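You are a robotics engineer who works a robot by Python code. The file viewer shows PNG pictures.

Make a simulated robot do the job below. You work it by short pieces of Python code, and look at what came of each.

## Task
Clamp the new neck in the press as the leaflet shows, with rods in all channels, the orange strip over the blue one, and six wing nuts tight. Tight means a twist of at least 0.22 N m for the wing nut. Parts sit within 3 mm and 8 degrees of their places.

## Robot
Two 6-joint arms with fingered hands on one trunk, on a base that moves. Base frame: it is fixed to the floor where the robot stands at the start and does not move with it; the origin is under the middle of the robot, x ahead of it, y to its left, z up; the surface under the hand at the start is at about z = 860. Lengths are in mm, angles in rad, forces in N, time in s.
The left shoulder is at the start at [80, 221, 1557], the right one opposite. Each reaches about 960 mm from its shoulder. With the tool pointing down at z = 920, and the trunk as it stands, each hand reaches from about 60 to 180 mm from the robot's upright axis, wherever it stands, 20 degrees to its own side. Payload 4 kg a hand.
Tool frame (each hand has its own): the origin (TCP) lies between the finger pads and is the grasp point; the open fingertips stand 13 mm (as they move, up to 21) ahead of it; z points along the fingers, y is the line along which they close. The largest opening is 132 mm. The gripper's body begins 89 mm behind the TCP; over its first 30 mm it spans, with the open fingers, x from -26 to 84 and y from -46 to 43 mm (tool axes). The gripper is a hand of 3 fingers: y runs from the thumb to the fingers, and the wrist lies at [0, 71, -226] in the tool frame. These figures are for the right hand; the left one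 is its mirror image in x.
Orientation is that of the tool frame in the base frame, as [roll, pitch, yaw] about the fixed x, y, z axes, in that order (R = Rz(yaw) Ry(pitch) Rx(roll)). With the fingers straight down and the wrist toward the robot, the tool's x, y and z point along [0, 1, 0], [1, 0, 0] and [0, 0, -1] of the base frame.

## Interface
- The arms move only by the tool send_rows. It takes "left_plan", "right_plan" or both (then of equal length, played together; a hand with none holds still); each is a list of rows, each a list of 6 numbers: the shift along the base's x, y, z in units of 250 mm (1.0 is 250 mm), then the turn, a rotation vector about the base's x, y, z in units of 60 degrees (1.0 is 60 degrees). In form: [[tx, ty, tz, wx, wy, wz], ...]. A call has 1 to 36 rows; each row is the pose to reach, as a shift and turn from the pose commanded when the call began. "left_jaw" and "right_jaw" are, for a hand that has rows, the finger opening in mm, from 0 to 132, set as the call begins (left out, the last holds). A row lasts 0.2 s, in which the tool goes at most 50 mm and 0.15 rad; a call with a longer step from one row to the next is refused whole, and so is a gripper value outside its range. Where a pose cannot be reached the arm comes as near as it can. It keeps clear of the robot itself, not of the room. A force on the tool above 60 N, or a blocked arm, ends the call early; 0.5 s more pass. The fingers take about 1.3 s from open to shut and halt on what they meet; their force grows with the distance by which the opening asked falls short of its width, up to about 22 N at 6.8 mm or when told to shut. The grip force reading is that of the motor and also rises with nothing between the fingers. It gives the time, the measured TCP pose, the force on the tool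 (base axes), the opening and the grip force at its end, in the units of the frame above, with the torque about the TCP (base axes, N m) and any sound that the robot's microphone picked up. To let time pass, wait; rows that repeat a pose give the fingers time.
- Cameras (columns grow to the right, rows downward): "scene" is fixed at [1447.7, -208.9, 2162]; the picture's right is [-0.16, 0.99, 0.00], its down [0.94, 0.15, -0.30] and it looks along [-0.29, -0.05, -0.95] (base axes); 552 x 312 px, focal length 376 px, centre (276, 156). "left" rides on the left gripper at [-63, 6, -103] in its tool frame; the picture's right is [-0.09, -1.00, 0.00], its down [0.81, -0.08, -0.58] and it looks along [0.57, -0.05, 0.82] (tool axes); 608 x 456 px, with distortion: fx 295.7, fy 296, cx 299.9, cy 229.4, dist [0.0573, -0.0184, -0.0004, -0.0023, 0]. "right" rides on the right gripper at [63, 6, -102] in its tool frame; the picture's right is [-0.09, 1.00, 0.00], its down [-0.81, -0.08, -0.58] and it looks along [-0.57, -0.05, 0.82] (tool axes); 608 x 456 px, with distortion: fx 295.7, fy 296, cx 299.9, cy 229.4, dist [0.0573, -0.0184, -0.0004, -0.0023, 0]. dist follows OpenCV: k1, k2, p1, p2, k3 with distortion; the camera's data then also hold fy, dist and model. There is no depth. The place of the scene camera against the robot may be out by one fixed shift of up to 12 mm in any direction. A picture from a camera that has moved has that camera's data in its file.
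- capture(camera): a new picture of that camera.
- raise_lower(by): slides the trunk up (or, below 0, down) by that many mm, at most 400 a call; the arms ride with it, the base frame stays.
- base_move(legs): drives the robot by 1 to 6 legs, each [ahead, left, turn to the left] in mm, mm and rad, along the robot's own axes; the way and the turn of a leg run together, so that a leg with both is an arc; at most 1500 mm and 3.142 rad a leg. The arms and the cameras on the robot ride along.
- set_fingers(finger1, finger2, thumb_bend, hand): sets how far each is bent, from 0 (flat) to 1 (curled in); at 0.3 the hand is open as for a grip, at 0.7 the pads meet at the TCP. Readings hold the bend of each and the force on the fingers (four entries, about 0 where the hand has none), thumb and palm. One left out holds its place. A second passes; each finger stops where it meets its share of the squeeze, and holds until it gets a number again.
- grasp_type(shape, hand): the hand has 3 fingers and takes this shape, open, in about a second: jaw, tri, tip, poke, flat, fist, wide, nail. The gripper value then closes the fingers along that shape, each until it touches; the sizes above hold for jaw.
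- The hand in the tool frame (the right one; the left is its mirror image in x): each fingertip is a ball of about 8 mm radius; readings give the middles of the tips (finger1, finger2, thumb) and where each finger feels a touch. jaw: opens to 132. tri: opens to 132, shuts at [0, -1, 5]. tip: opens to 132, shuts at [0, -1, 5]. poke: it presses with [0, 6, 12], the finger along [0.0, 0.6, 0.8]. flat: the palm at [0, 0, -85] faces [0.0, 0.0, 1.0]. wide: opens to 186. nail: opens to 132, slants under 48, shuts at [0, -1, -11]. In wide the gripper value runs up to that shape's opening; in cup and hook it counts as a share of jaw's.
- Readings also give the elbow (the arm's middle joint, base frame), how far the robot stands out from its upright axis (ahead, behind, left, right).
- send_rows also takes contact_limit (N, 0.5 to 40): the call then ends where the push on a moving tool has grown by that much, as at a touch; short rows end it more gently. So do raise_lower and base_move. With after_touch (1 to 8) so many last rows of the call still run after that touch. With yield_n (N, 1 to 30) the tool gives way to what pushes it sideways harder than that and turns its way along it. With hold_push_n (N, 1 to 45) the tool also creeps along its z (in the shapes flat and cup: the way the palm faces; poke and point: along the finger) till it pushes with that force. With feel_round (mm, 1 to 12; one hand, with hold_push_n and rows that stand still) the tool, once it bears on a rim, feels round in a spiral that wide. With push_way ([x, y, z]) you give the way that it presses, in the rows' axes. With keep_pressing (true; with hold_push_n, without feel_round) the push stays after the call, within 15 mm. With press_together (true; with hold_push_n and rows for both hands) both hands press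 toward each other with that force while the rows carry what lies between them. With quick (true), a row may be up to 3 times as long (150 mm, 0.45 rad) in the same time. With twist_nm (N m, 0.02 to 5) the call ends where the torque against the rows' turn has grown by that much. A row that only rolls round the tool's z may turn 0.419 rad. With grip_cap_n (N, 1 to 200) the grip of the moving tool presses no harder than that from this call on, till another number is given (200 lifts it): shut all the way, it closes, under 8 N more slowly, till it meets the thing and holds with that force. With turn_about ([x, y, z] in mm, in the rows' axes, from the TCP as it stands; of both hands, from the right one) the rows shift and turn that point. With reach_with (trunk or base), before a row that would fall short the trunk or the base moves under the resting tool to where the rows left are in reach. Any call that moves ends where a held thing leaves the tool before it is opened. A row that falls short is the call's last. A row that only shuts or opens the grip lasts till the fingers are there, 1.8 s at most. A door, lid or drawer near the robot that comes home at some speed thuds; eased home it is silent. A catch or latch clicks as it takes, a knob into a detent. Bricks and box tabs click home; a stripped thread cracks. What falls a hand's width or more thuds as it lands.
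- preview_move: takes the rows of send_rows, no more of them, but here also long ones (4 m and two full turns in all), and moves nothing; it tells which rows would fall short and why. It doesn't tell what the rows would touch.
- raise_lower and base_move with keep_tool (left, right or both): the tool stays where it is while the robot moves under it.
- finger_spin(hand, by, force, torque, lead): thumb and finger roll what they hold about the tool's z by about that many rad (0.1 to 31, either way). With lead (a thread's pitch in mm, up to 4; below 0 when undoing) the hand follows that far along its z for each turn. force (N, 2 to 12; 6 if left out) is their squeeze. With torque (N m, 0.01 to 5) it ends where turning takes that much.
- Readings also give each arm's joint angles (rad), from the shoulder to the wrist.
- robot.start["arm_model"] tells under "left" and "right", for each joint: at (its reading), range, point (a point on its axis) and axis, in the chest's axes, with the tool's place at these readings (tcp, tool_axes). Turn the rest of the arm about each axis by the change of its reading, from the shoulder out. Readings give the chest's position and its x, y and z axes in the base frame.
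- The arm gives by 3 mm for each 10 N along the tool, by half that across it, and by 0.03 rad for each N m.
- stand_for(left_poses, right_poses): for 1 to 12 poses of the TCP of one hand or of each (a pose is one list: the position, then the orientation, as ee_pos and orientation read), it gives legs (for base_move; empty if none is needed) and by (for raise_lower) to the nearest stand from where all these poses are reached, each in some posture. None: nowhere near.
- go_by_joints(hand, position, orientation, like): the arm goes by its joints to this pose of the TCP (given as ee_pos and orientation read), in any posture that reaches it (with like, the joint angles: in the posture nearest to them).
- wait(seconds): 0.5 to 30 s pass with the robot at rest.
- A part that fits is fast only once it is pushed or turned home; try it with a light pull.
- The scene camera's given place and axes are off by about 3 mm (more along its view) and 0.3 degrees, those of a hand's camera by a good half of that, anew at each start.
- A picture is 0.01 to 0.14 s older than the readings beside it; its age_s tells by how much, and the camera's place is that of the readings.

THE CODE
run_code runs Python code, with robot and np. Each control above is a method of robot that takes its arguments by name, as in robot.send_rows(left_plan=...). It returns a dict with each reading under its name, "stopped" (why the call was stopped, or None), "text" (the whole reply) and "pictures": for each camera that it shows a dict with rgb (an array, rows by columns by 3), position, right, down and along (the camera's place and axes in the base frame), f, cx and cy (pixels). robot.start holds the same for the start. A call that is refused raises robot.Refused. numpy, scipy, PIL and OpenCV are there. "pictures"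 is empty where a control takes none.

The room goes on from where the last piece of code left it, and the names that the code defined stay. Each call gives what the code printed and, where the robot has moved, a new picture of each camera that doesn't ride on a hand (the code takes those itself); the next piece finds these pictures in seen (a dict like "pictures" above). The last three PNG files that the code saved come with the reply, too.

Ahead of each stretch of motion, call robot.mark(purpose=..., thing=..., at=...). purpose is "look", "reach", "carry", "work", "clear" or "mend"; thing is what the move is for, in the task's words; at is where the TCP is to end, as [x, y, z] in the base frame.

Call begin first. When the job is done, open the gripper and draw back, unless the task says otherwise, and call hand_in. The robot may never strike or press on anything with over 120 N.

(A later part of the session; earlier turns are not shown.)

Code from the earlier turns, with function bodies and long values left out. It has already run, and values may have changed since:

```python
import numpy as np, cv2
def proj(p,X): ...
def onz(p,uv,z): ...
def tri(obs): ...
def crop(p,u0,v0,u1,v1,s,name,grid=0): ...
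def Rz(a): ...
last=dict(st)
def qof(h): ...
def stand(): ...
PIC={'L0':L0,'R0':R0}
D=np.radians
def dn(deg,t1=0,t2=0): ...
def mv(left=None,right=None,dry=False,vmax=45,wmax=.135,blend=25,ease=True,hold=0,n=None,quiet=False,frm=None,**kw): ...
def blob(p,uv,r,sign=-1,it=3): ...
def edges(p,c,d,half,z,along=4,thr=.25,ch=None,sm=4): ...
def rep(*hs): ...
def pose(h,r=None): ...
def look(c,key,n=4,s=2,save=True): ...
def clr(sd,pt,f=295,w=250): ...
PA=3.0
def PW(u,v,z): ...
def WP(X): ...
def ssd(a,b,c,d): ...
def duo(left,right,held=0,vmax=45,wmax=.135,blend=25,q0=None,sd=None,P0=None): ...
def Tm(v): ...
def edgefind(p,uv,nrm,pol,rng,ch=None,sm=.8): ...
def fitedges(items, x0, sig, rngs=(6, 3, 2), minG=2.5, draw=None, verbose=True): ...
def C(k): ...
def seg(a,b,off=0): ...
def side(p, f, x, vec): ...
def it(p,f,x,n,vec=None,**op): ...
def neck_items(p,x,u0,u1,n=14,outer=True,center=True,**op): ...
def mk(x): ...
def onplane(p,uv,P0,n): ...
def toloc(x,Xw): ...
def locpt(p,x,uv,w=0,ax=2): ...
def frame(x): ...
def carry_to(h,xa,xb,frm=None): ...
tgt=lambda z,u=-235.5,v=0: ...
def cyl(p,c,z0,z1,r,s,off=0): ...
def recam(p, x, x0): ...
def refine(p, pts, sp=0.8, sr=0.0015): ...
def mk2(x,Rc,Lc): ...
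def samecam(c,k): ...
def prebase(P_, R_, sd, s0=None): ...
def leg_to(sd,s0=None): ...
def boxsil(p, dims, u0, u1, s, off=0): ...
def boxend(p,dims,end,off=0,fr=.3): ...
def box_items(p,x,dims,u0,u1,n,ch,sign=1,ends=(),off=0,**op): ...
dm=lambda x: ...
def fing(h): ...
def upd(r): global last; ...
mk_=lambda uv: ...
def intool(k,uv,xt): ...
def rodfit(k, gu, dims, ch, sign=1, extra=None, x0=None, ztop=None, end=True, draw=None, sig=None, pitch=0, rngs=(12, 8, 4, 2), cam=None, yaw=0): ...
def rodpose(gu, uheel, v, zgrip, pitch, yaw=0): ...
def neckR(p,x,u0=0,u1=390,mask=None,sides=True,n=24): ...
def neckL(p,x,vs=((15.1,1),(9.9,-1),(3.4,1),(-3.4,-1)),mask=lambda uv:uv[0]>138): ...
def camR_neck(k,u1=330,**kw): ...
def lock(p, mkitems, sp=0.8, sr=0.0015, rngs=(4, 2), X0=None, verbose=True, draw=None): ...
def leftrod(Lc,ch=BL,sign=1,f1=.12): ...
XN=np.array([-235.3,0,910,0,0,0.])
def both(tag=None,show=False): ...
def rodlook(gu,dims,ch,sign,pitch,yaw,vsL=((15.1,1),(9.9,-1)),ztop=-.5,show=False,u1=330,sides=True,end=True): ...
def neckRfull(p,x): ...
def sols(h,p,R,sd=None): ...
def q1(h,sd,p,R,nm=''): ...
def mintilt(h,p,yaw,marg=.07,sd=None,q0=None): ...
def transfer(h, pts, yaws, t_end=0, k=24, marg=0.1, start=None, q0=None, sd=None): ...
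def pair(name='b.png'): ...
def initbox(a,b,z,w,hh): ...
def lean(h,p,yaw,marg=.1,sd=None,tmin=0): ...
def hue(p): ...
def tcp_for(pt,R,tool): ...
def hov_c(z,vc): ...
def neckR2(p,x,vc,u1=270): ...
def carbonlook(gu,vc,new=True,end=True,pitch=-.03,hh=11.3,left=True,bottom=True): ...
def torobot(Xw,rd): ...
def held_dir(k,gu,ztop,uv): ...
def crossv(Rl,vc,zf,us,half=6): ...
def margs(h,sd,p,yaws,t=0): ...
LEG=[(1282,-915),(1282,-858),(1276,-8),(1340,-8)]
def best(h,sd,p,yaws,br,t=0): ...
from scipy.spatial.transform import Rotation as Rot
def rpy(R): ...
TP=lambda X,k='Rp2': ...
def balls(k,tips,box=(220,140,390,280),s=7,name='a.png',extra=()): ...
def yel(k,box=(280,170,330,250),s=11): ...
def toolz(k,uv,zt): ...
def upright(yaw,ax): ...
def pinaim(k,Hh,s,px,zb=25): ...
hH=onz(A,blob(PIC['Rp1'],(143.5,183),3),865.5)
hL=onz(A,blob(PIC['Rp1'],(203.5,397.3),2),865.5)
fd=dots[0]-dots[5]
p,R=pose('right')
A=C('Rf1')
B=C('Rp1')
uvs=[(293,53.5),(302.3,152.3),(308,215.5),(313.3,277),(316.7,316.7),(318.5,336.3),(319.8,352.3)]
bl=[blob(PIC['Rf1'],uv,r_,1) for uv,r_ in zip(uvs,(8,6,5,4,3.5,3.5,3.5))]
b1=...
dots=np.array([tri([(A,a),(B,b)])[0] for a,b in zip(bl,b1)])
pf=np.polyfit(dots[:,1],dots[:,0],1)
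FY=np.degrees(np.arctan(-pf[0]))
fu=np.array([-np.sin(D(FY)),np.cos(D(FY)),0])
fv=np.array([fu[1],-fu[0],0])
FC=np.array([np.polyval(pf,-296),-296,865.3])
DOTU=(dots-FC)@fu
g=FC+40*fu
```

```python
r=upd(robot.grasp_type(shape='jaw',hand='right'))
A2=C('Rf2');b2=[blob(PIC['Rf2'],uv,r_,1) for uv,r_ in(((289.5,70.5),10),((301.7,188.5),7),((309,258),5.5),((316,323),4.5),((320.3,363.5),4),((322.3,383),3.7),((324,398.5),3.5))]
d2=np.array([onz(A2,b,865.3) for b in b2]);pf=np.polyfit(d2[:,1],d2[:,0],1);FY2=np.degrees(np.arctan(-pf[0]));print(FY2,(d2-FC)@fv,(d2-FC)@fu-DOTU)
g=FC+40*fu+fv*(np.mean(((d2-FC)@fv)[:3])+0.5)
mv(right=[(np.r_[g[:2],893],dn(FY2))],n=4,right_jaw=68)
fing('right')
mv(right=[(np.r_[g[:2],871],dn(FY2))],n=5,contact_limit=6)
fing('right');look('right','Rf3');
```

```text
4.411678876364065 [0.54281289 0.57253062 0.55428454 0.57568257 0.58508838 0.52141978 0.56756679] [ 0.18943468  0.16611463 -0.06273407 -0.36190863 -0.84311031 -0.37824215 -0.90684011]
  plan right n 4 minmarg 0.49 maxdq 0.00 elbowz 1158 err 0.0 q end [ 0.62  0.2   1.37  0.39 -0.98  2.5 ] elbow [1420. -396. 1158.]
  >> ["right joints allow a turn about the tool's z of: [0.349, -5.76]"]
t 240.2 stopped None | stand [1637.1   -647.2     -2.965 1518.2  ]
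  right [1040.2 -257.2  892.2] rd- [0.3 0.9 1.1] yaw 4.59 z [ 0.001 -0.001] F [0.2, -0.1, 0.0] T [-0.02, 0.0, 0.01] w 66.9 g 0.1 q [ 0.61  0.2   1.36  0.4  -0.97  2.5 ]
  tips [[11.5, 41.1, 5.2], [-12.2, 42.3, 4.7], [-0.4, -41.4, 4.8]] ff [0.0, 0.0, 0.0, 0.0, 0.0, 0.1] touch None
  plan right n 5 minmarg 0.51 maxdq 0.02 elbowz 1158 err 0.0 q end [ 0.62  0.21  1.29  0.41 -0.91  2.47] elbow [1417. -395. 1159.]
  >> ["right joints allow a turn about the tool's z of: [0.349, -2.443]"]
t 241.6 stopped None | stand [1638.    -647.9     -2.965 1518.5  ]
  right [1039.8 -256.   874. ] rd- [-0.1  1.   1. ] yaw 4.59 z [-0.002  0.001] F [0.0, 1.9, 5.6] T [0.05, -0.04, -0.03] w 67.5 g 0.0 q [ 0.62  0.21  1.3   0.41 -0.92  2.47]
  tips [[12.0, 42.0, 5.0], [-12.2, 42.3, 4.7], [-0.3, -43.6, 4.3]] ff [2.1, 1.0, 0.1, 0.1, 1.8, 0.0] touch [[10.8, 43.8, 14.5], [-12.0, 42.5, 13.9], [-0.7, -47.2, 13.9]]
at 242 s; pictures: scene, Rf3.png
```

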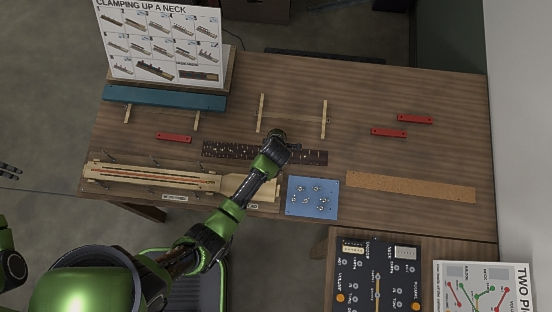

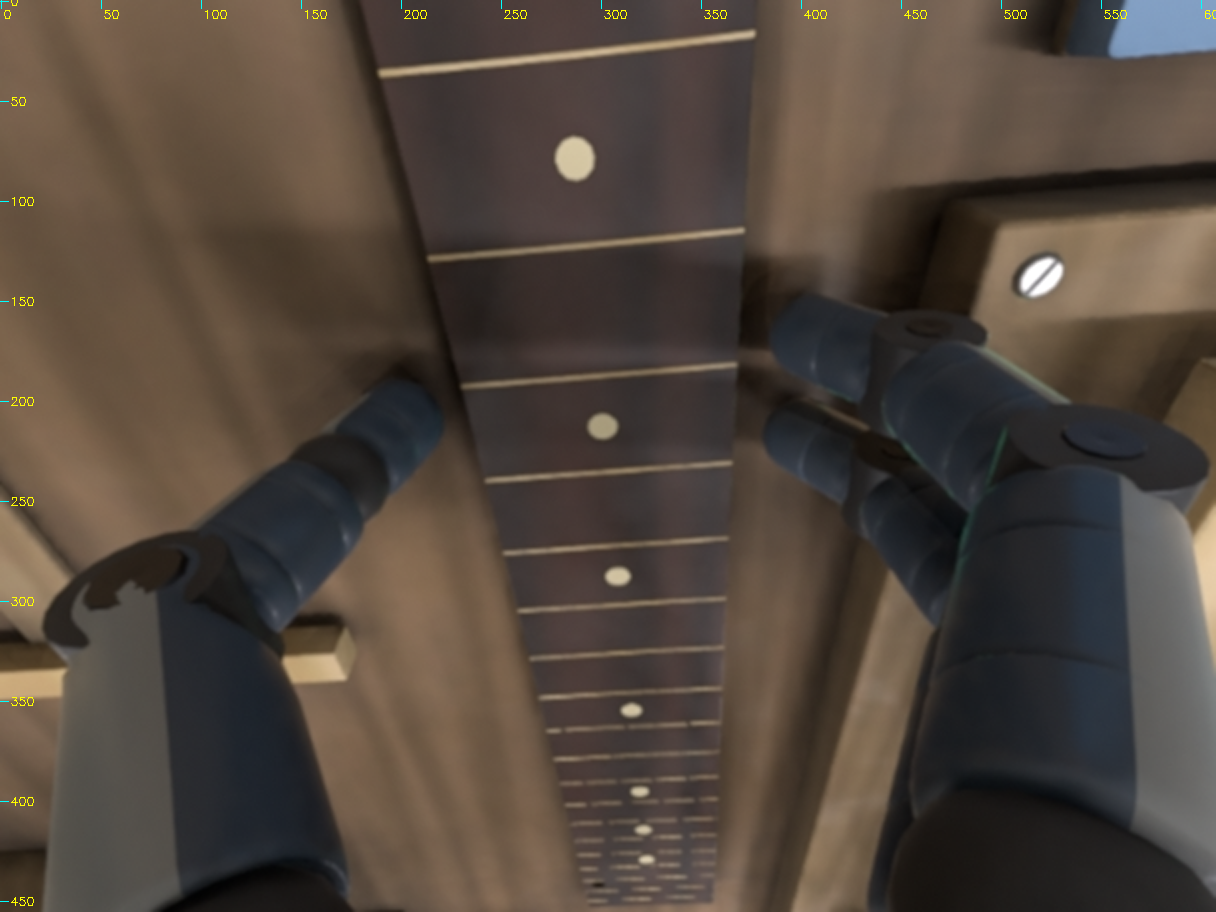

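```python
p,R=pose('right')
mv(right=[(p,R)],n=1,right_jaw=0)
fing('right');print(last['right_bend']);look('right','Rf4');
```

```text
plan right n 1 minmarg 0.54 maxdq 0.00 elbowz 1159 err 0.0 q end [ 0.62  0.21  1.3   0.41 -0.92  2.47] elbow [1417. -395. 1159.]
  >> ["right joints allow a turn about the tool's z of: [0.349, -2.443]"]
t 242.5 stopped None | stand [1637.8   -648.      -2.965 1518.4  ]
  right [1039.6 -256.4  874. ] rd- [0.2 0.3 1. ] yaw 4.59 z [-0.  0.] F [0.0, 0.4, 5.5] T [-0.02, -0.04, -0.01] w 54.6 g 0.0 q [ 0.62  0.21  1.29  0.41 -0.92  2.47]
  tips [[11.3, 36.8, 4.6], [-12.0, 36.0, 5.6], [-0.5, -34.9, 4.3]] ff [2.1, 2.0, 0.1, 0.1, 3.5, 0.0] touch [[10.8, 35.0, 13.5], [-11.4, 33.6, 12.4], [0.1, -34.7, 11.9]]
[0.53, 0.53, 0.54]
at 243 s; pictures: scene, Rf4.png
```

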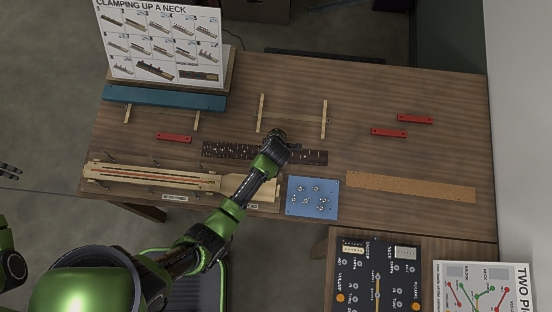

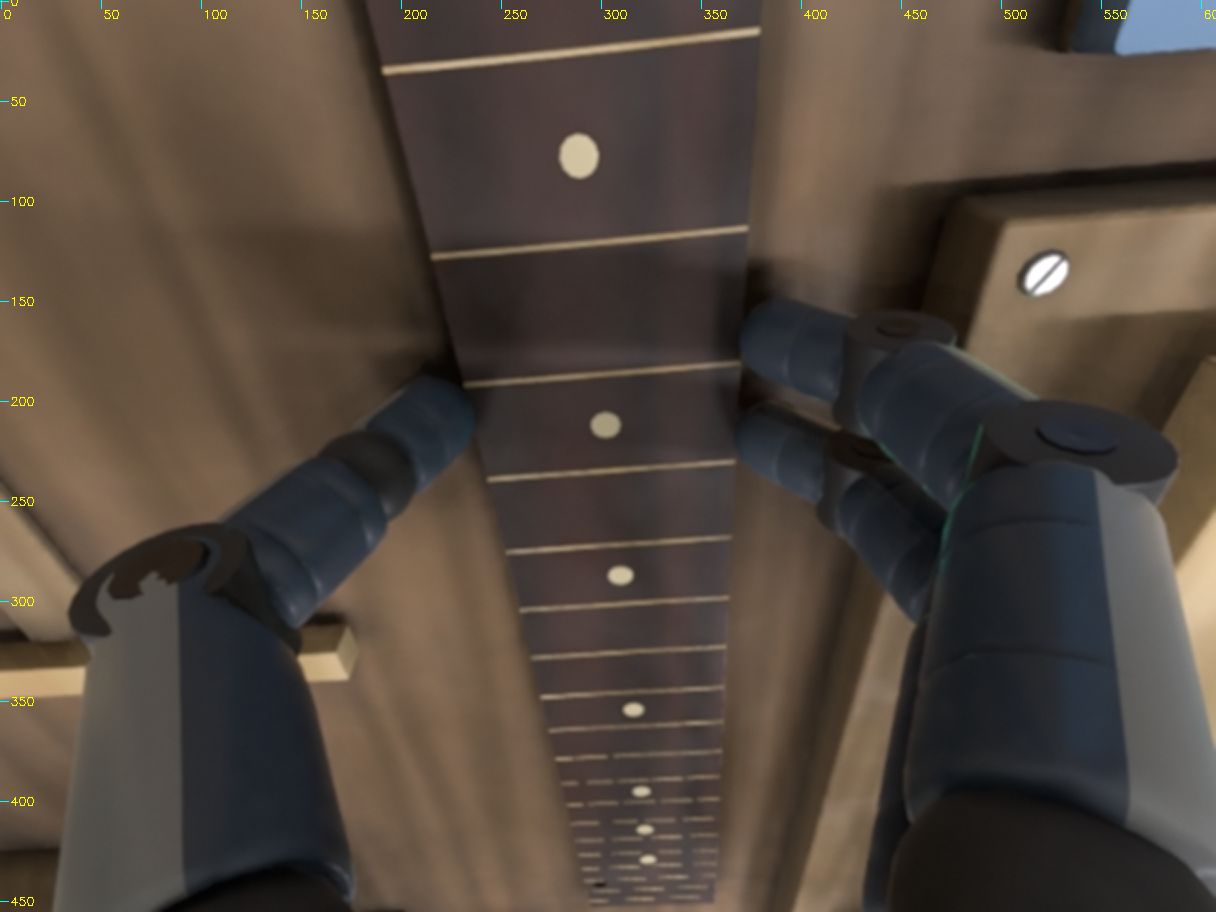

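```python
r=upd(robot.wait(seconds=0.5));rep('right');fing('right');print(last['right_bend'])
```

```text
t 243.0 stopped None | stand [1637.9   -648.2     -2.965 1518.4  ]
  right [1039.1 -256.6  874.3] rd- [1.  0.6 0.8] yaw 4.60 z [ 0.001 -0.   ] F [-0.5, -0.8, 5.8] T [0.0, -0.1, -0.02] w 52.9 g 5.6 q [ 0.62  0.21  1.29  0.41 -0.92  2.47]
  tips [[12.7, 34.2, 4.9], [-11.9, 34.5, 5.1], [0.2, -33.4, 4.1]] ff [2.8, 3.6, 0.0, 0.0, 4.4, 0.0] touch [[11.2, 32.9, 12.3], [-12.0, 33.0, 12.1], [0.3, -29.3, 7.7]]
[0.54, 0.54, 0.54]
at 243 s; pictures: scene
```

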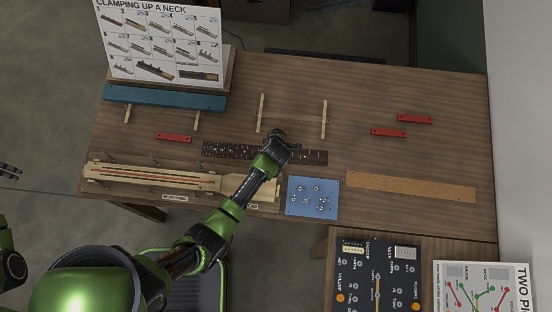

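```python
r=upd(robot.wait(seconds=0.8));rep('right');fing('right');print(last['right_bend'])
```

```text
t 243.8 stopped None | stand [1637.9   -648.2     -2.965 1518.4  ]
  right [1039.1 -256.5  874.4] rd- [0.9 0.6 0.9] yaw 4.56 z [0.002 0.   ] F [0.6, -0.7, 6.3] T [-0.02, -0.12, 0.0] w 52.4 g 5.2 q [ 0.62  0.21  1.29  0.41 -0.92  2.47]
  tips [[12.7, 34.2, 4.9], [-11.9, 34.5, 5.1], [0.2, -33.4, 4.1]] ff [2.7, 4.1, 0.0, 0.0, 4.4, 0.1] touch [[11.3, 31.9, 10.9], [-13.0, 32.6, 11.7], [-0.1, -28.2, 8.0]]
[0.54, 0.54, 0.54]
at 244 s; pictures: scene
```

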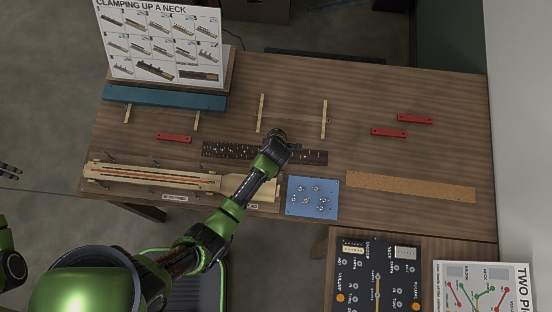

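```python
p,R=pose('right')
robot.mark(purpose='carry',thing='fretboard',at=list(PW(40,0,925)))
mv(right=[(p+[0,0,8],R)],n=6)
fing('right');print(last['right_bend']);look('right','Rf5');
def dotfit(k,guess=None,use=range(7)):
    A=C(k);P_=PIC[k]
    x0=guess
    def model(x): return np.array([x[:3]+Rot.from_euler('zx',[x[3],0]).as_matrix()@np.array([0,u*np.cos(x[4]),u*np.sin(x[4])]) for u in DOTU])
    uv=proj(A,model(x0));ob=[];idx=[]
    for i in use:
        if 8<uv[i,1]<448:
            r_=3*296/np.linalg.norm(model(x0)[i]-A['position'])*1.15
            ob.append(blob(P_,uv[i],max(r_,3.3),1,6));idx.append(i)
    ob=np.array(ob)
    from scipy.optimize import least_squares
    s=least_squares(lambda x:(proj(A,model(x)[idx])-ob).ravel(),x0,x_scale=[1,1,1,.005,.005]);print('  dots',len(idx),'rms %.2f'%np.sqrt(np.mean(s.fun**2)),s.x[:3].round(1),'yaw %.2f pitch %.4f'%(np.degrees(s.x[3]),s.x[4]))
    return s.x
x4=dotfit('Rf4',np.r_[FC,D(FY),0]);x5=dotfit('Rf5',np.r_[FC+[0,0,4],D(FY),0.01])
```

```text
plan right n 6 minmarg 0.52 maxdq 0.01 elbowz 1159 err 0.0 q end [ 0.62  0.21  1.33  0.4  -0.95  2.48] elbow [1417. -396. 1159.]
  >> ["right joints allow a turn about the tool's z of: [0.349, -5.76]"]
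t 245.7 stopped None | stand [1636.8   -647.      -2.965 1517.3  ]
  right [1040.4 -256.3  878.5] rd- [0.3 0.3 0.3] yaw 4.61 z [ 0.003 -0.001] F [-0.2, 0.1, 0.1] T [0.03, -0.04, -0.02] w 40.9 g 11.8 q [ 0.62  0.21  1.32  0.41 -0.94  2.48]
  tips [[11.8, 29.0, 5.8], [-12.0, 28.7, 5.1], [-0.5, -27.2, 2.8]] ff [3.6, 3.8, 0.1, 0.0, 6.6, 0.0] touch [[11.7, 29.0, 13.5], [-11.7, 29.4, 13.7], [-0.2, -28.8, 13.5]]
[0.57, 0.57, 0.58]
  dots 7 rms 0.12 [1043.1 -296.3  865.1] yaw 4.38 pitch -0.0014
  dots 7 rms 0.11 [1043.4 -296.7  865.1] yaw 4.44 pitch -0.0008
at 246 s; pictures: scene, Rf5.png
```

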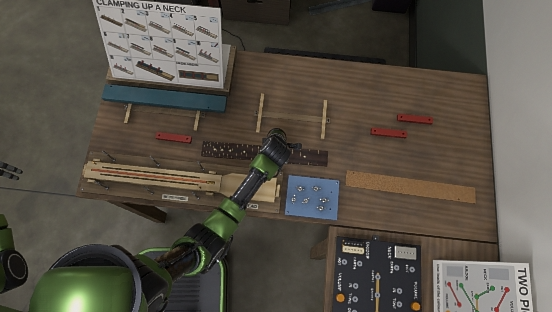

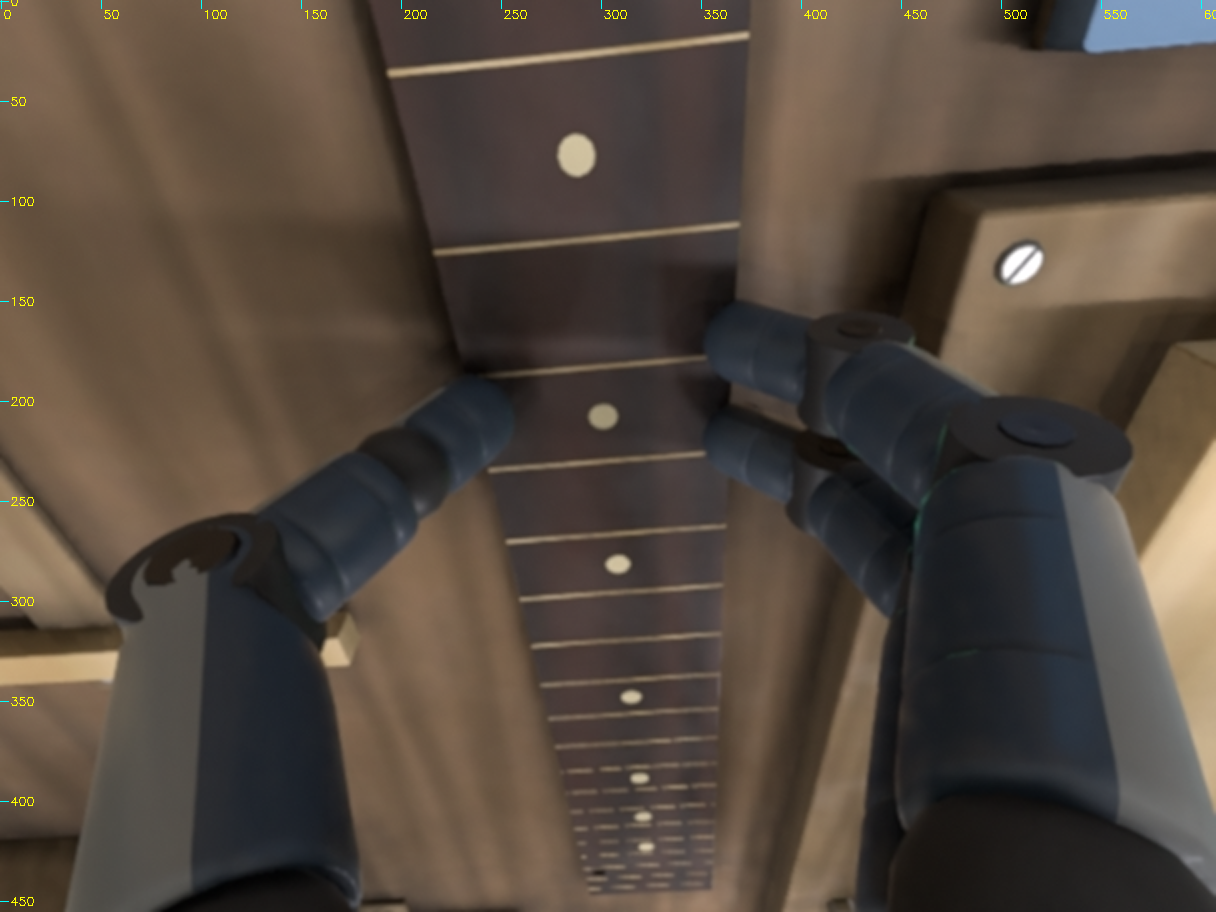

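```python
p,R=pose('right')
mv(right=[(p+[0,0,-1.5],R)],n=2,quiet=True);fing('right');rep('right')
p,R=pose('right')
mv(right=[(p+[0,0,11],R)],n=6)
fing('right');print(last['right_bend']);look('right','Rf6');x6=dotfit('Rf6',np.r_[FC+[1,0,8],D(FY),0.0])
```

```text
  >> ["right joints allow a turn about the tool's z of: [0.349, -5.76]"]
  tips [[11.8, 29.0, 5.8], [-12.0, 28.7, 5.1], [-0.5, -27.2, 2.8]] ff [7.6, 7.9, 0.1, 0.0, 14.9, 0.1] touch [[12.1, 28.5, 14.5], [-11.1, 28.6, 13.8], [-0.4, -29.0, 13.1]]
t 246.8 stopped None | stand [1637.    -647.3     -2.965 1517.4  ]
  right [1040.1 -256.   878.4] rd- [0.5 0.3 0.3] yaw 4.61 z [ 0.003 -0.   ] F [-0.9, -0.7, 2.3] T [0.0, -0.12, 0.04] w 41.4 g 19.9 q [ 0.62  0.21  1.31  0.41 -0.94  2.48]
  plan right n 6 minmarg 0.51 maxdq 0.01 elbowz 1157 err 0.0 q end [ 0.62  0.2   1.36  0.4  -0.97  2.49] elbow [1419. -396. 1157.]
  >> ["right joints allow a turn about the tool's z of: [0.349, -5.76]"]
t 248.5 stopped None | stand [1636.8   -647.      -2.965 1517.3  ]
  right [1039.6 -256.5  888.2] rd- [ 0.5 -0.1  1.1] yaw 4.58 z [0.    0.001] F [0.5, 1.3, -2.0] T [0.07, 0.02, 0.02] w 41.4 g 22.2 q [ 0.62  0.2   1.35  0.4  -0.96  2.49]
  tips [[11.8, 29.0, 5.8], [-12.0, 28.7, 5.1], [-0.5, -27.2, 2.8]] ff [9.4, 8.8, 0.0, 0.0, 17.5, 0.0] touch [[11.9, 29.0, 14.4], [-10.2, 29.2, 13.7], [0.5, -29.1, 13.2]]
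[0.57, 0.57, 0.58]
  dots 7 rms 0.11 [1042.6 -297.   874.6] yaw 4.42 pitch 0.0056
at 248 s; pictures: scene, Rf6.png
```

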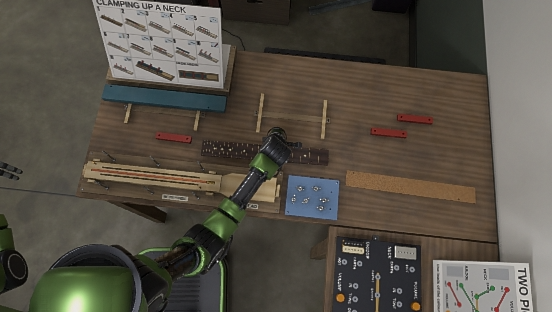

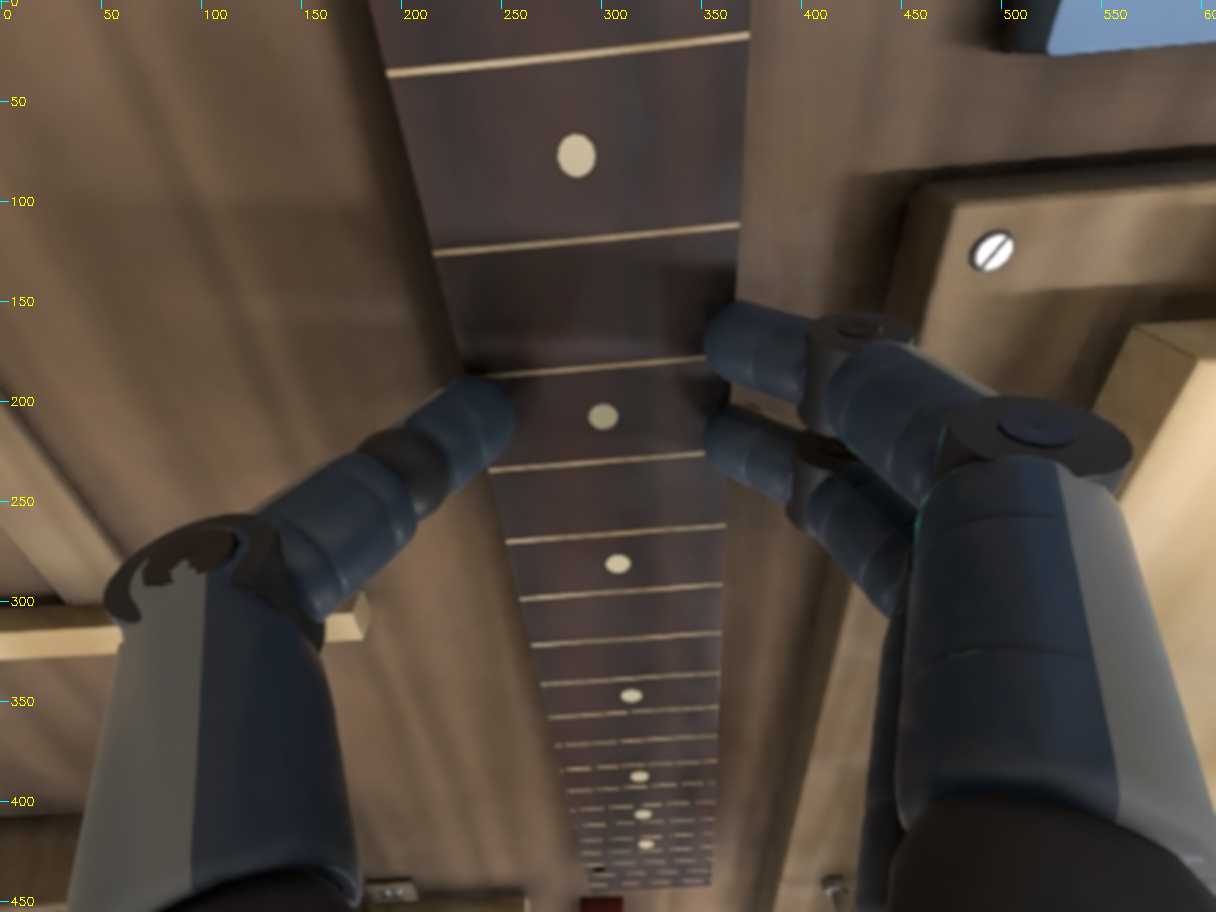

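```python
def inhand(k,x):
    e,R=PIC[k]['ee'];c=R.T@(x[:3]-e);ax=R.T@(Rz(x[3])@np.array([0,np.cos(x[4]),np.sin(x[4])]));g=c+ax*(-c[0]/ax[0])
    print('  in hand: centre',c.round(2),'axis',ax.round(4),'at x=0',g.round(2));return c,ax
inhand('Rf5',x5);inhand('Rf6',x6)
r=upd(robot.wait(seconds=2));fing('right');look('right','Rf7',save=False);x7=dotfit('Rf7',x6);inhand('Rf7',x7);
```

```text
in hand: centre [-40.58  -0.25  13.45] axis [1.    0.003 0.   ] at x=0 [ 0.   -0.13 13.45]
  in hand: centre [-40.59  -0.24  13.55] axis [ 1.      0.0028 -0.0047] at x=0 [ 0.   -0.13 13.36]
  tips [[11.8, 29.0, 5.8], [-12.0, 28.7, 5.1], [-0.5, -27.2, 2.8]] ff [9.4, 8.8, 0.0, 0.0, 17.5, 0.0] touch [[11.8, 28.9, 14.4], [-11.0, 28.7, 14.1], [-0.2, -28.9, 13.3]]
  dots 7 rms 0.11 [1042.7 -297.1  874.6] yaw 4.42 pitch 0.0058
  in hand: centre [-40.59  -0.24  13.55] axis [ 1.      0.0028 -0.0048] at x=0 [ 0.   -0.13 13.35]
at 250 s; pictures: scene
```

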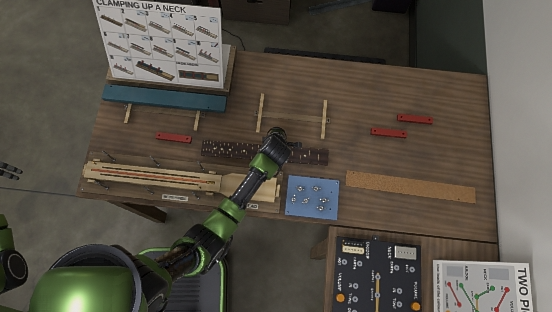

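```python
def obs_pose(yaw,dist=95,z=1005,t=0):
    h=PW(-205,-22.5,z);a=D(yaw+90);return (h-dist*np.array([np.cos(a),np.sin(a),0]),dn(yaw,-t))
CAULG=np.array([893,-660,890.])
for sd in[(1637,-925,D(190),1517),(1660,-900,D(200),1517),(1690,-880,D(210),1517)]:
    print(np.round(sd,2),'leg clr',round(min(clr(sd,l) for l in LEG)))
    for z in(1005,925): print('  place',z,best('right',sd,PW(40,0,z),(3,),1))
    print('  caul',best('right',sd,CAULG,(3,),1))
    for y in(25,40,55,70):
        p_,R_=obs_pose(y);q1('left',sd,p_,R_,'obs %d'%y)
print(qof('left'))
```

```text
[1637.   -925.      3.32 1517.  ] leg clr 43
  place 1005 (np.float64(0.3), 3)
  place 925 (np.float64(0.38), 3)
  caul (np.float64(0.12), 3)
   obs 25 [-0.83  0.03  1.91 -0.61 -1.57 -2.16] marg 0.44 elbow [ 1556. -1125.  1143.]
   obs 40 [-0.91  0.06  1.87 -0.71 -1.76 -1.91] marg 0.25 elbow [ 1552. -1116.  1145.]
   obs 55 [-0.97  0.11  1.82 -0.75 -1.96 -1.67] marg 0.05 elbow [ 1541. -1100.  1148.]
   obs 70 NONE
[1660.   -900.      3.49 1517.  ] leg clr 46
  place 1005 (np.float64(0.31), 3)
  place 925 (np.float64(0.39), 3)
  caul (np.float64(0.11), 3)
   obs 25 [-0.88  0.14  1.78 -0.56 -1.48 -2.25] marg 0.52 elbow [ 1583. -1090.  1151.]
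   obs 40 [-0.95  0.15  1.76 -0.67 -1.66 -2.  ] marg 0.34 elbow [ 1581. -1081.  1152.]
   obs 55 [-1.01  0.19  1.7  -0.73 -1.85 -1.75] marg 0.16 elbow [ 1573. -1067.  1156.]
   obs 70 NONE
[1690.   -880.      3.67 1517.  ] leg clr 47
  place 1005 (np.float64(0.34), 3)
  place 925 (np.float64(0.42), 3)
  caul (np.float64(0.14), 3)
   obs 25 [-0.93  0.28  1.59 -0.51 -1.39 -2.33] marg 0.62 elbow [ 1604. -1056.  1166.]
   obs 40 [-1.    0.28  1.58 -0.63 -1.56 -2.06] marg 0.45 elbow [ 1605. -1047.  1167.]
   obs 55 [-1.06  0.31  1.54 -0.71 -1.74 -1.81] marg 0.27 elbow [ 1600. -1034.  1172.]
   obs 70 [-1.1   0.37  1.46 -0.73 -1.91 -1.56] marg 0.09 elbow [ 1588. -1017.  1181.]
[ 0.391  0.005  1.815 -0.527 -1.354 -2.286]
at 250 s; pictures: none, as the robot has not moved
```

```python
SD=(1660,-900,D(200),stand()[3])
p,R=pose('right')
mv(right=[(p+[0,0,47],R)],n=6)
print(leg_to(SD))
r=upd(robot.base_move(legs=[leg_to(SD)]));rep('right','left');fing('right');print(r['stopped'])
def dots_in_hand(k,ch):
    e,R=PIC[k]['ee'];c=e+R@ch[0];a=R@ch[1]
    x=dotfit(k,np.r_[c,np.arctan2(-a[0],a[1]),np.arcsin(a[2])]);return x,inhand(k,x)
CH=inhand('Rf7',x7)
look('right','Rf8');x8,CH=dots_in_hand('Rf8',CH)
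```

```text
plan right n 6 minmarg 0.45 maxdq 0.03 elbowz 1156 err 0.0 q end [ 0.62  0.19  1.51  0.37 -1.09  2.55] elbow [1421. -397. 1156.]
  >> ["right joints allow a turn about the tool's z of: [0.349, -1.745]"]
t 252.1 stopped None | stand [1636.7   -647.      -2.965 1517.3  ]
  right [1040.7 -256.4  934.1] rd- [0.2 0.4 0.2] yaw 4.58 z [-0.     0.001] F [-0.7, 0.3, -1.2] T [0.08, 0.01, -0.02] w 41.4 g 21.3 q [ 0.62  0.19  1.5   0.37 -1.09  2.55]
[43.23930926498003, 250.68549286196412, 0.17285273130149292]
t 254.5 stopped None | stand [1661.5   -901.6     -2.791 1519.8  ]
  right [1004.6 -619.3  936.5] rd- [-0.7  1.   0.2] yaw 14.64 z [0.    0.003] F [-0.4, 0.3, -1.3] T [0.07, 0.03, 0.02] w 41.4 g 22.2 q [ 0.62  0.19  1.5   0.37 -1.09  2.55]
  left [ 1384.8 -1464.1   965.5] rd- [ 0.2 -0.   0.2] yaw 92.10 z [0.003 0.001] F [0.1, -1.0, -0.9] T [-0.01, 0.0, 0.01] w 131.9 g 0.0 q [ 0.39  0.    1.82 -0.53 -1.35 -2.29]
  tips [[11.8, 29.0, 5.8], [-12.0, 28.7, 5.1], [-0.5, -27.2, 2.8]] ff [9.5, 8.6, 0.1, 0.1, 17.4, 0.0] touch [[12.3, 29.3, 13.9], [-11.0, 29.1, 13.8], [-0.4, -29.3, 12.7]]
None
  in hand: centre [-40.59  -0.24  13.55] axis [ 1.      0.0028 -0.0048] at x=0 [ 0.   -0.13 13.35]
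  dots 7 rms 0.09 [1014.6 -658.6  922.7] yaw 14.49 pitch 0.0119
  in hand: centre [-40.59  -0.23  13.69] axis [ 1.      0.0026 -0.0089] at x=0 [ 0.   -0.13 13.33]
at 254 s; pictures: scene, Rf8.png
```

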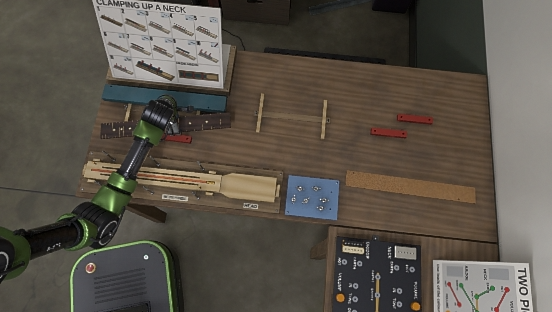

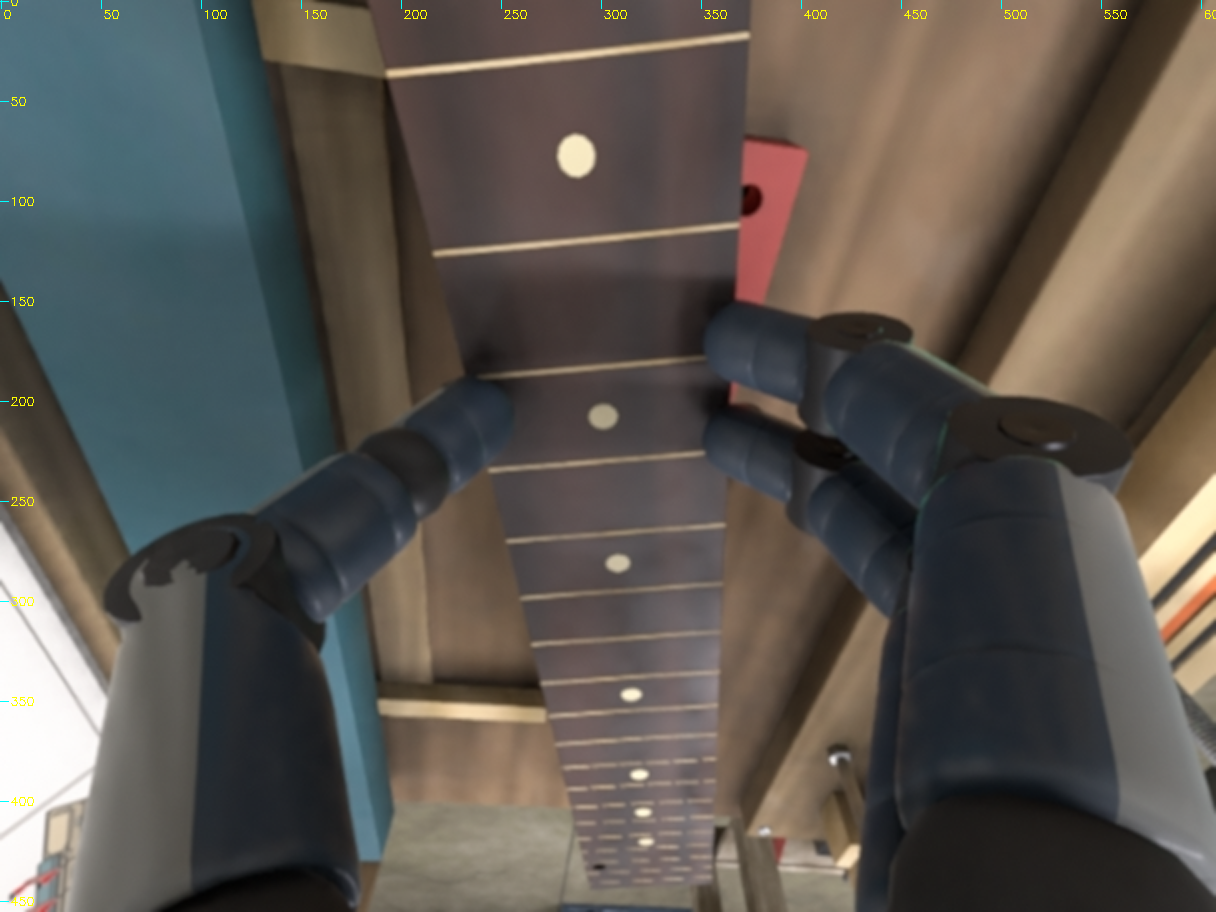

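```python
def boardloc(k,x,uv):
    A=C(k);Rb=Rz(x[3])@Rot.from_euler('x',x[4]).as_matrix();X_=onplane(A,uv,x[:3],Rb[:,2]);l=Rb.T@(X_-x[:3]);return np.array([l[1],l[0]])
xp1=dotfit('Rp1',np.r_[FC,D(FY),0]);xf1=dotfit('Rf1',np.r_[FC,D(FY),0]);xf2=dotfit('Rf2',np.r_[FC,D(FY),0])
print('head',boardloc('Rp1',xp1,blob(PIC['Rp1'],(143.5,183),3)))
for k,x,uv in(('Rp1',xp1,(203.5,397.3)),('Rf1',xf1,(299.7,365.5)),('Rf2',xf2,(301.5,411.7)),('Rf8',x8,(299.5,433.2))): print('heel',k,boardloc(k,x,blob(PIC[k],uv,2.6)))
def board_to(CH,u,v,ztop,pitch,yaw=0,h='right'):
    # TCP pose that puts the board's centre (top face) at press (u,v,ztop)
    c,ax=CH;y=np.array([0,1.,0]);y=y-ax*(y@ax);y/=np.linalg.norm(y);Bt=np.c_[ax,y,np.cross(ax,y)]
    a=Rz(D(PA)+yaw)@np.array([0,np.cos(pitch),np.sin(pitch)]);b=Rz(D(PA)+yaw)@np.array([1.,0,0]);R=np.c_[a,b,np.cross(a,b)]@Bt.T
    return PW(u,v,ztop)-R@c,R
tg=board_to(CH,0.3,-0.5,943.3,.008);print(WP(tg[0]))
p,R=pose('right');OB=obs_pose(45);pl,Rl=pose('left')
WR=[(p+[25,0,72],dn(12)),(np.r_[tg[0][:2],1010],tg[1]),tg]
WL=[(pl+[-20,120,45],dn(80)),(OB[0]+[10,-80,5],dn(50)),OB]
duo(WL,WR,held=280);mv(left=WL,right=WR,dry=True,vmax=30,blend=20)
```

```text
dots 7 rms 0.05 [1042.3 -295.7  865.5] yaw 4.38 pitch 0.0012
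  dots 7 rms 0.12 [1042.1 -295.9  865.5] yaw 4.41 pitch 0.0013
  dots 7 rms 0.09 [1042.7 -295.7  865.6] yaw 4.42 pitch -0.0013
head [169.40434249  22.59651591]
heel Rp1 [-204.4374087   -21.78768898]
heel Rf1 [-204.8248863   -22.23237996]
heel Rf2 [-204.694988   -22.3806472]
heel Rf8 [-204.7659331  -22.3455687]
[ 40.90024696  -0.37279706 956.95112076]
  arms clearance (21, 13, 'hand', 'held')
  plan left n 21 minmarg 0.29 maxdq 0.09 elbowz 1143 err 0.0 q end [-0.97  0.17  1.73 -0.7  -1.72 -1.91] elbow [ 1580. -1078.  1156.]
  plan right n 21 minmarg 0.30 maxdq 0.06 elbowz 1143 err 0.0 q end [ 0.77 -0.31  2.08  0.33 -1.15  2.63] elbow [1582. -753. 1151.]
dry ok True
at 254 s; pictures: scene
```

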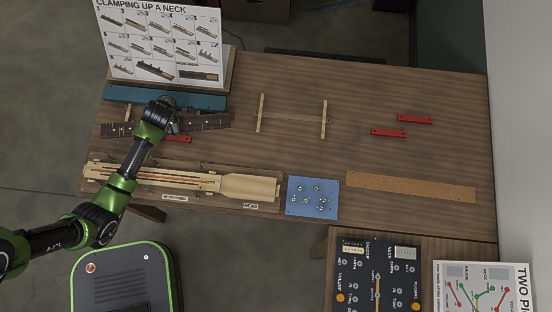

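```python
robot.mark(purpose='carry',thing='fretboard',at=list(PW(40.6,0,928.5)))
mv(left=WL,right=WR,vmax=30,blend=18);fing('right')
kr,kl=both(show=True);x9,CH=dots_in_hand(kr,CH);print(WP(x9[:3]))
```

```text
plan left n 21 minmarg 0.29 maxdq 0.09 elbowz 1143 err 0.0 q end [-0.97  0.17  1.73 -0.7  -1.72 -1.91] elbow [ 1580. -1078.  1156.]
  plan right n 21 minmarg 0.30 maxdq 0.06 elbowz 1143 err 0.0 q end [ 0.77 -0.31  2.08  0.33 -1.15  2.63] elbow [1582. -753. 1151.]
  >> ["left joints allow a turn about the tool's z of: [1.047, -0.524]", "right joints allow a turn about the tool's z of: [0.175, -1.396]"]
t 260.3 stopped None | stand [1661.1   -896.9     -2.791 1518.7  ]
  left [1256.9 -930.7 1003.9] rd- [ 0.8 -0.3  0.5] yaw 44.72 z [ 0.001 -0.003] F [-0.5, -0.4, -0.5] T [0.0, 0.01, 0.02] w 131.9 g 0.1 q [-0.97  0.17  1.74 -0.7  -1.72 -1.92]
  right [1199.1 -616.5  955.4] rd- [ 0.5  0.8 -0.3] yaw 3.10 z [ 0.003 -0.   ] F [0.3, 0.6, -1.2] T [0.02, -0.01, 0.01] w 41.3 g 22.1 q [ 0.76 -0.31  2.09  0.32 -1.15  2.64]
  tips [[11.8, 29.0, 5.8], [-12.0, 28.7, 5.1], [-0.5, -27.2, 2.8]] ff [9.5, 8.6, 0.0, 0.0, 17.3, 0.1] touch [[11.4, 29.2, 14.1], [-11.3, 28.8, 13.9], [0.7, -28.8, 12.7]]
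  dots 7 rms 0.08 [1201.1 -657.1  941.2] yaw 2.96 pitch 0.0201
  in hand: centre [-40.58  -0.24  14.27] axis [ 0.9998  0.0025 -0.0203] at x=0 [ 0.   -0.14 13.45]
[  1.91162939   0.22207555 941.16621444]
at 260 s; pictures: scene, R37.png, L37.png
```

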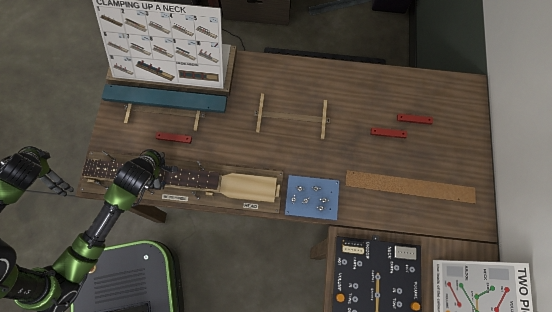

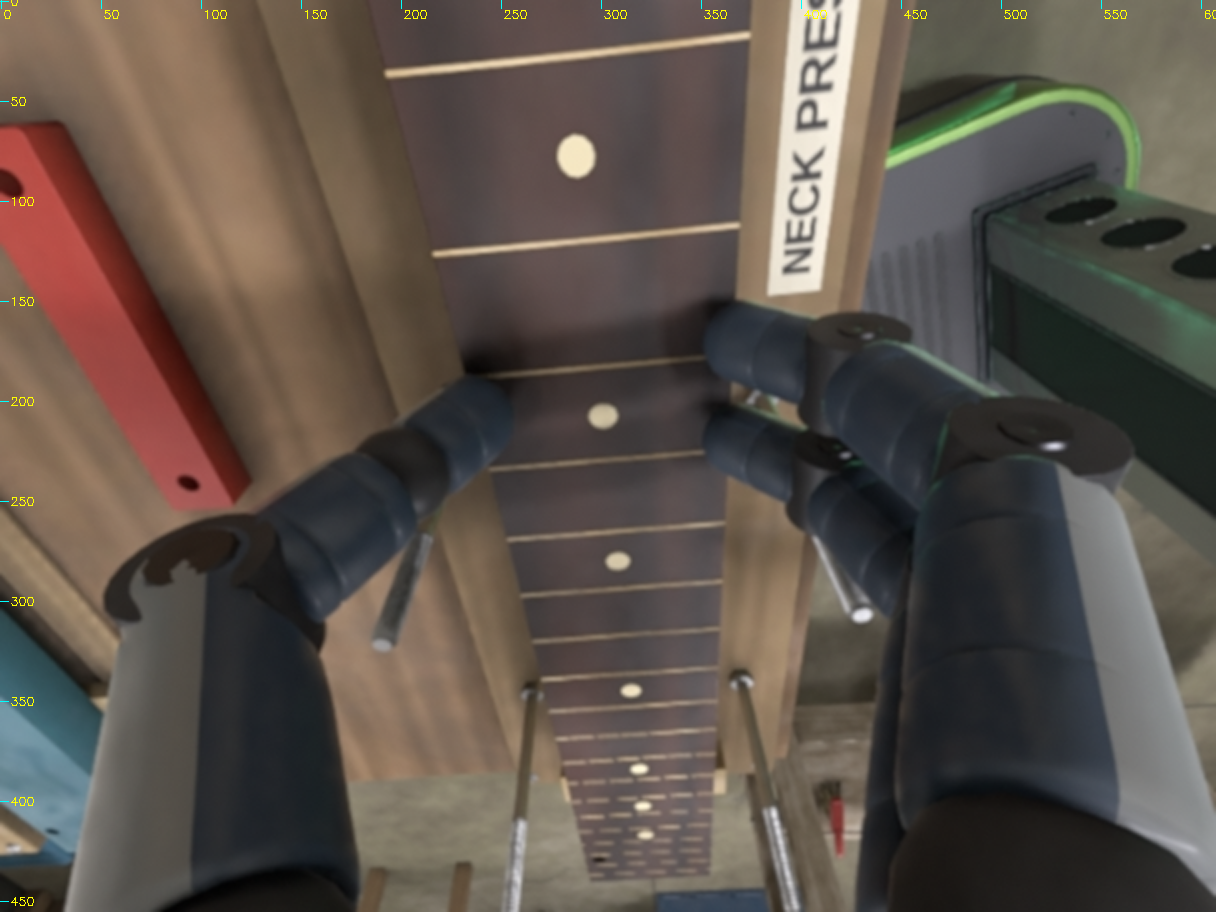

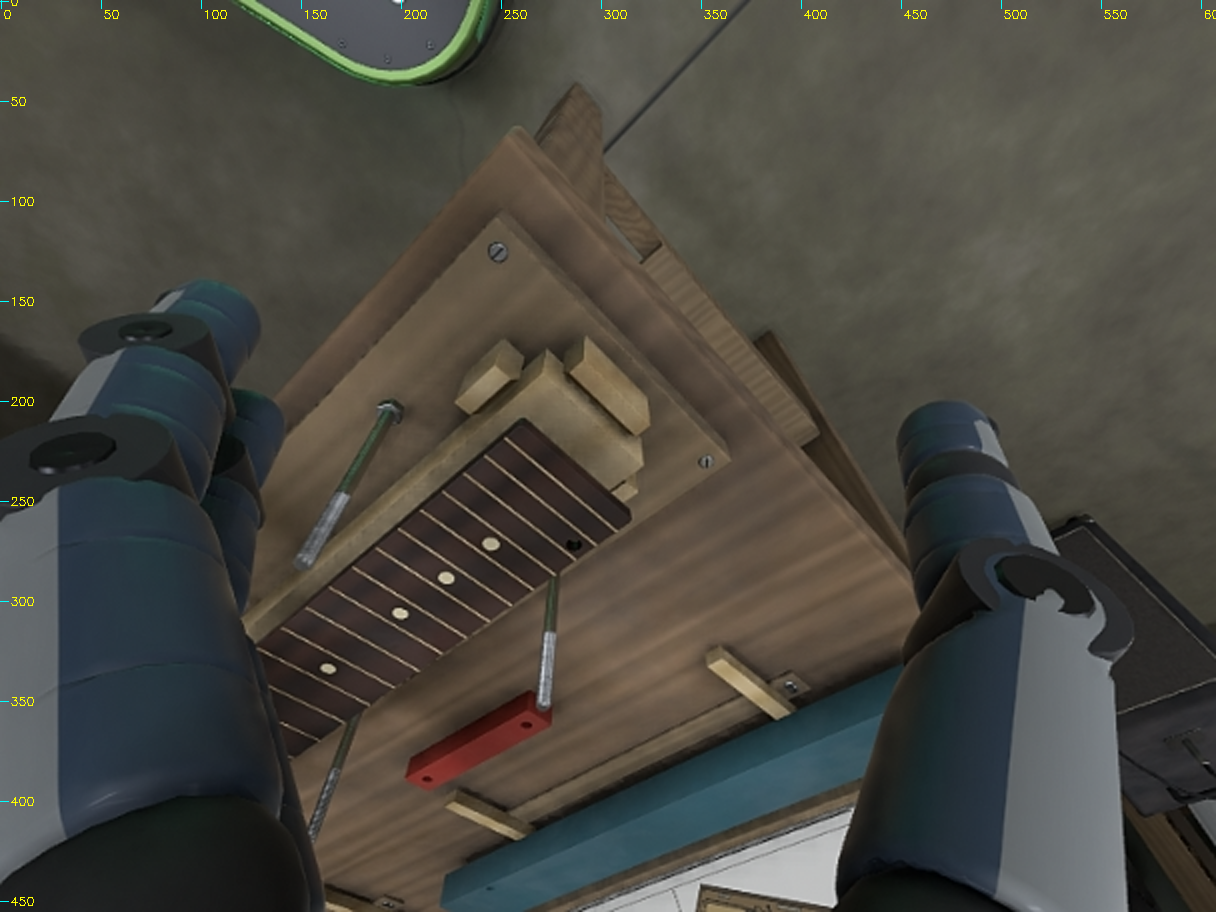

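```python
print(XN)
p_=dict(PIC[kl]);p_['rgb']=(255*(np.clip(p_['rgbf'],0,255)/200).clip(0,1)**.6).astype(np.uint8)
crop(p_,220,160,340,300,8,'a.png',10);crop(p_,275,260,300,285,30,'b.png',5);
```

```text
[-235.3    0.   910.     0.     0.     0. ]
at 260 s; pictures: a.png, b.png
```

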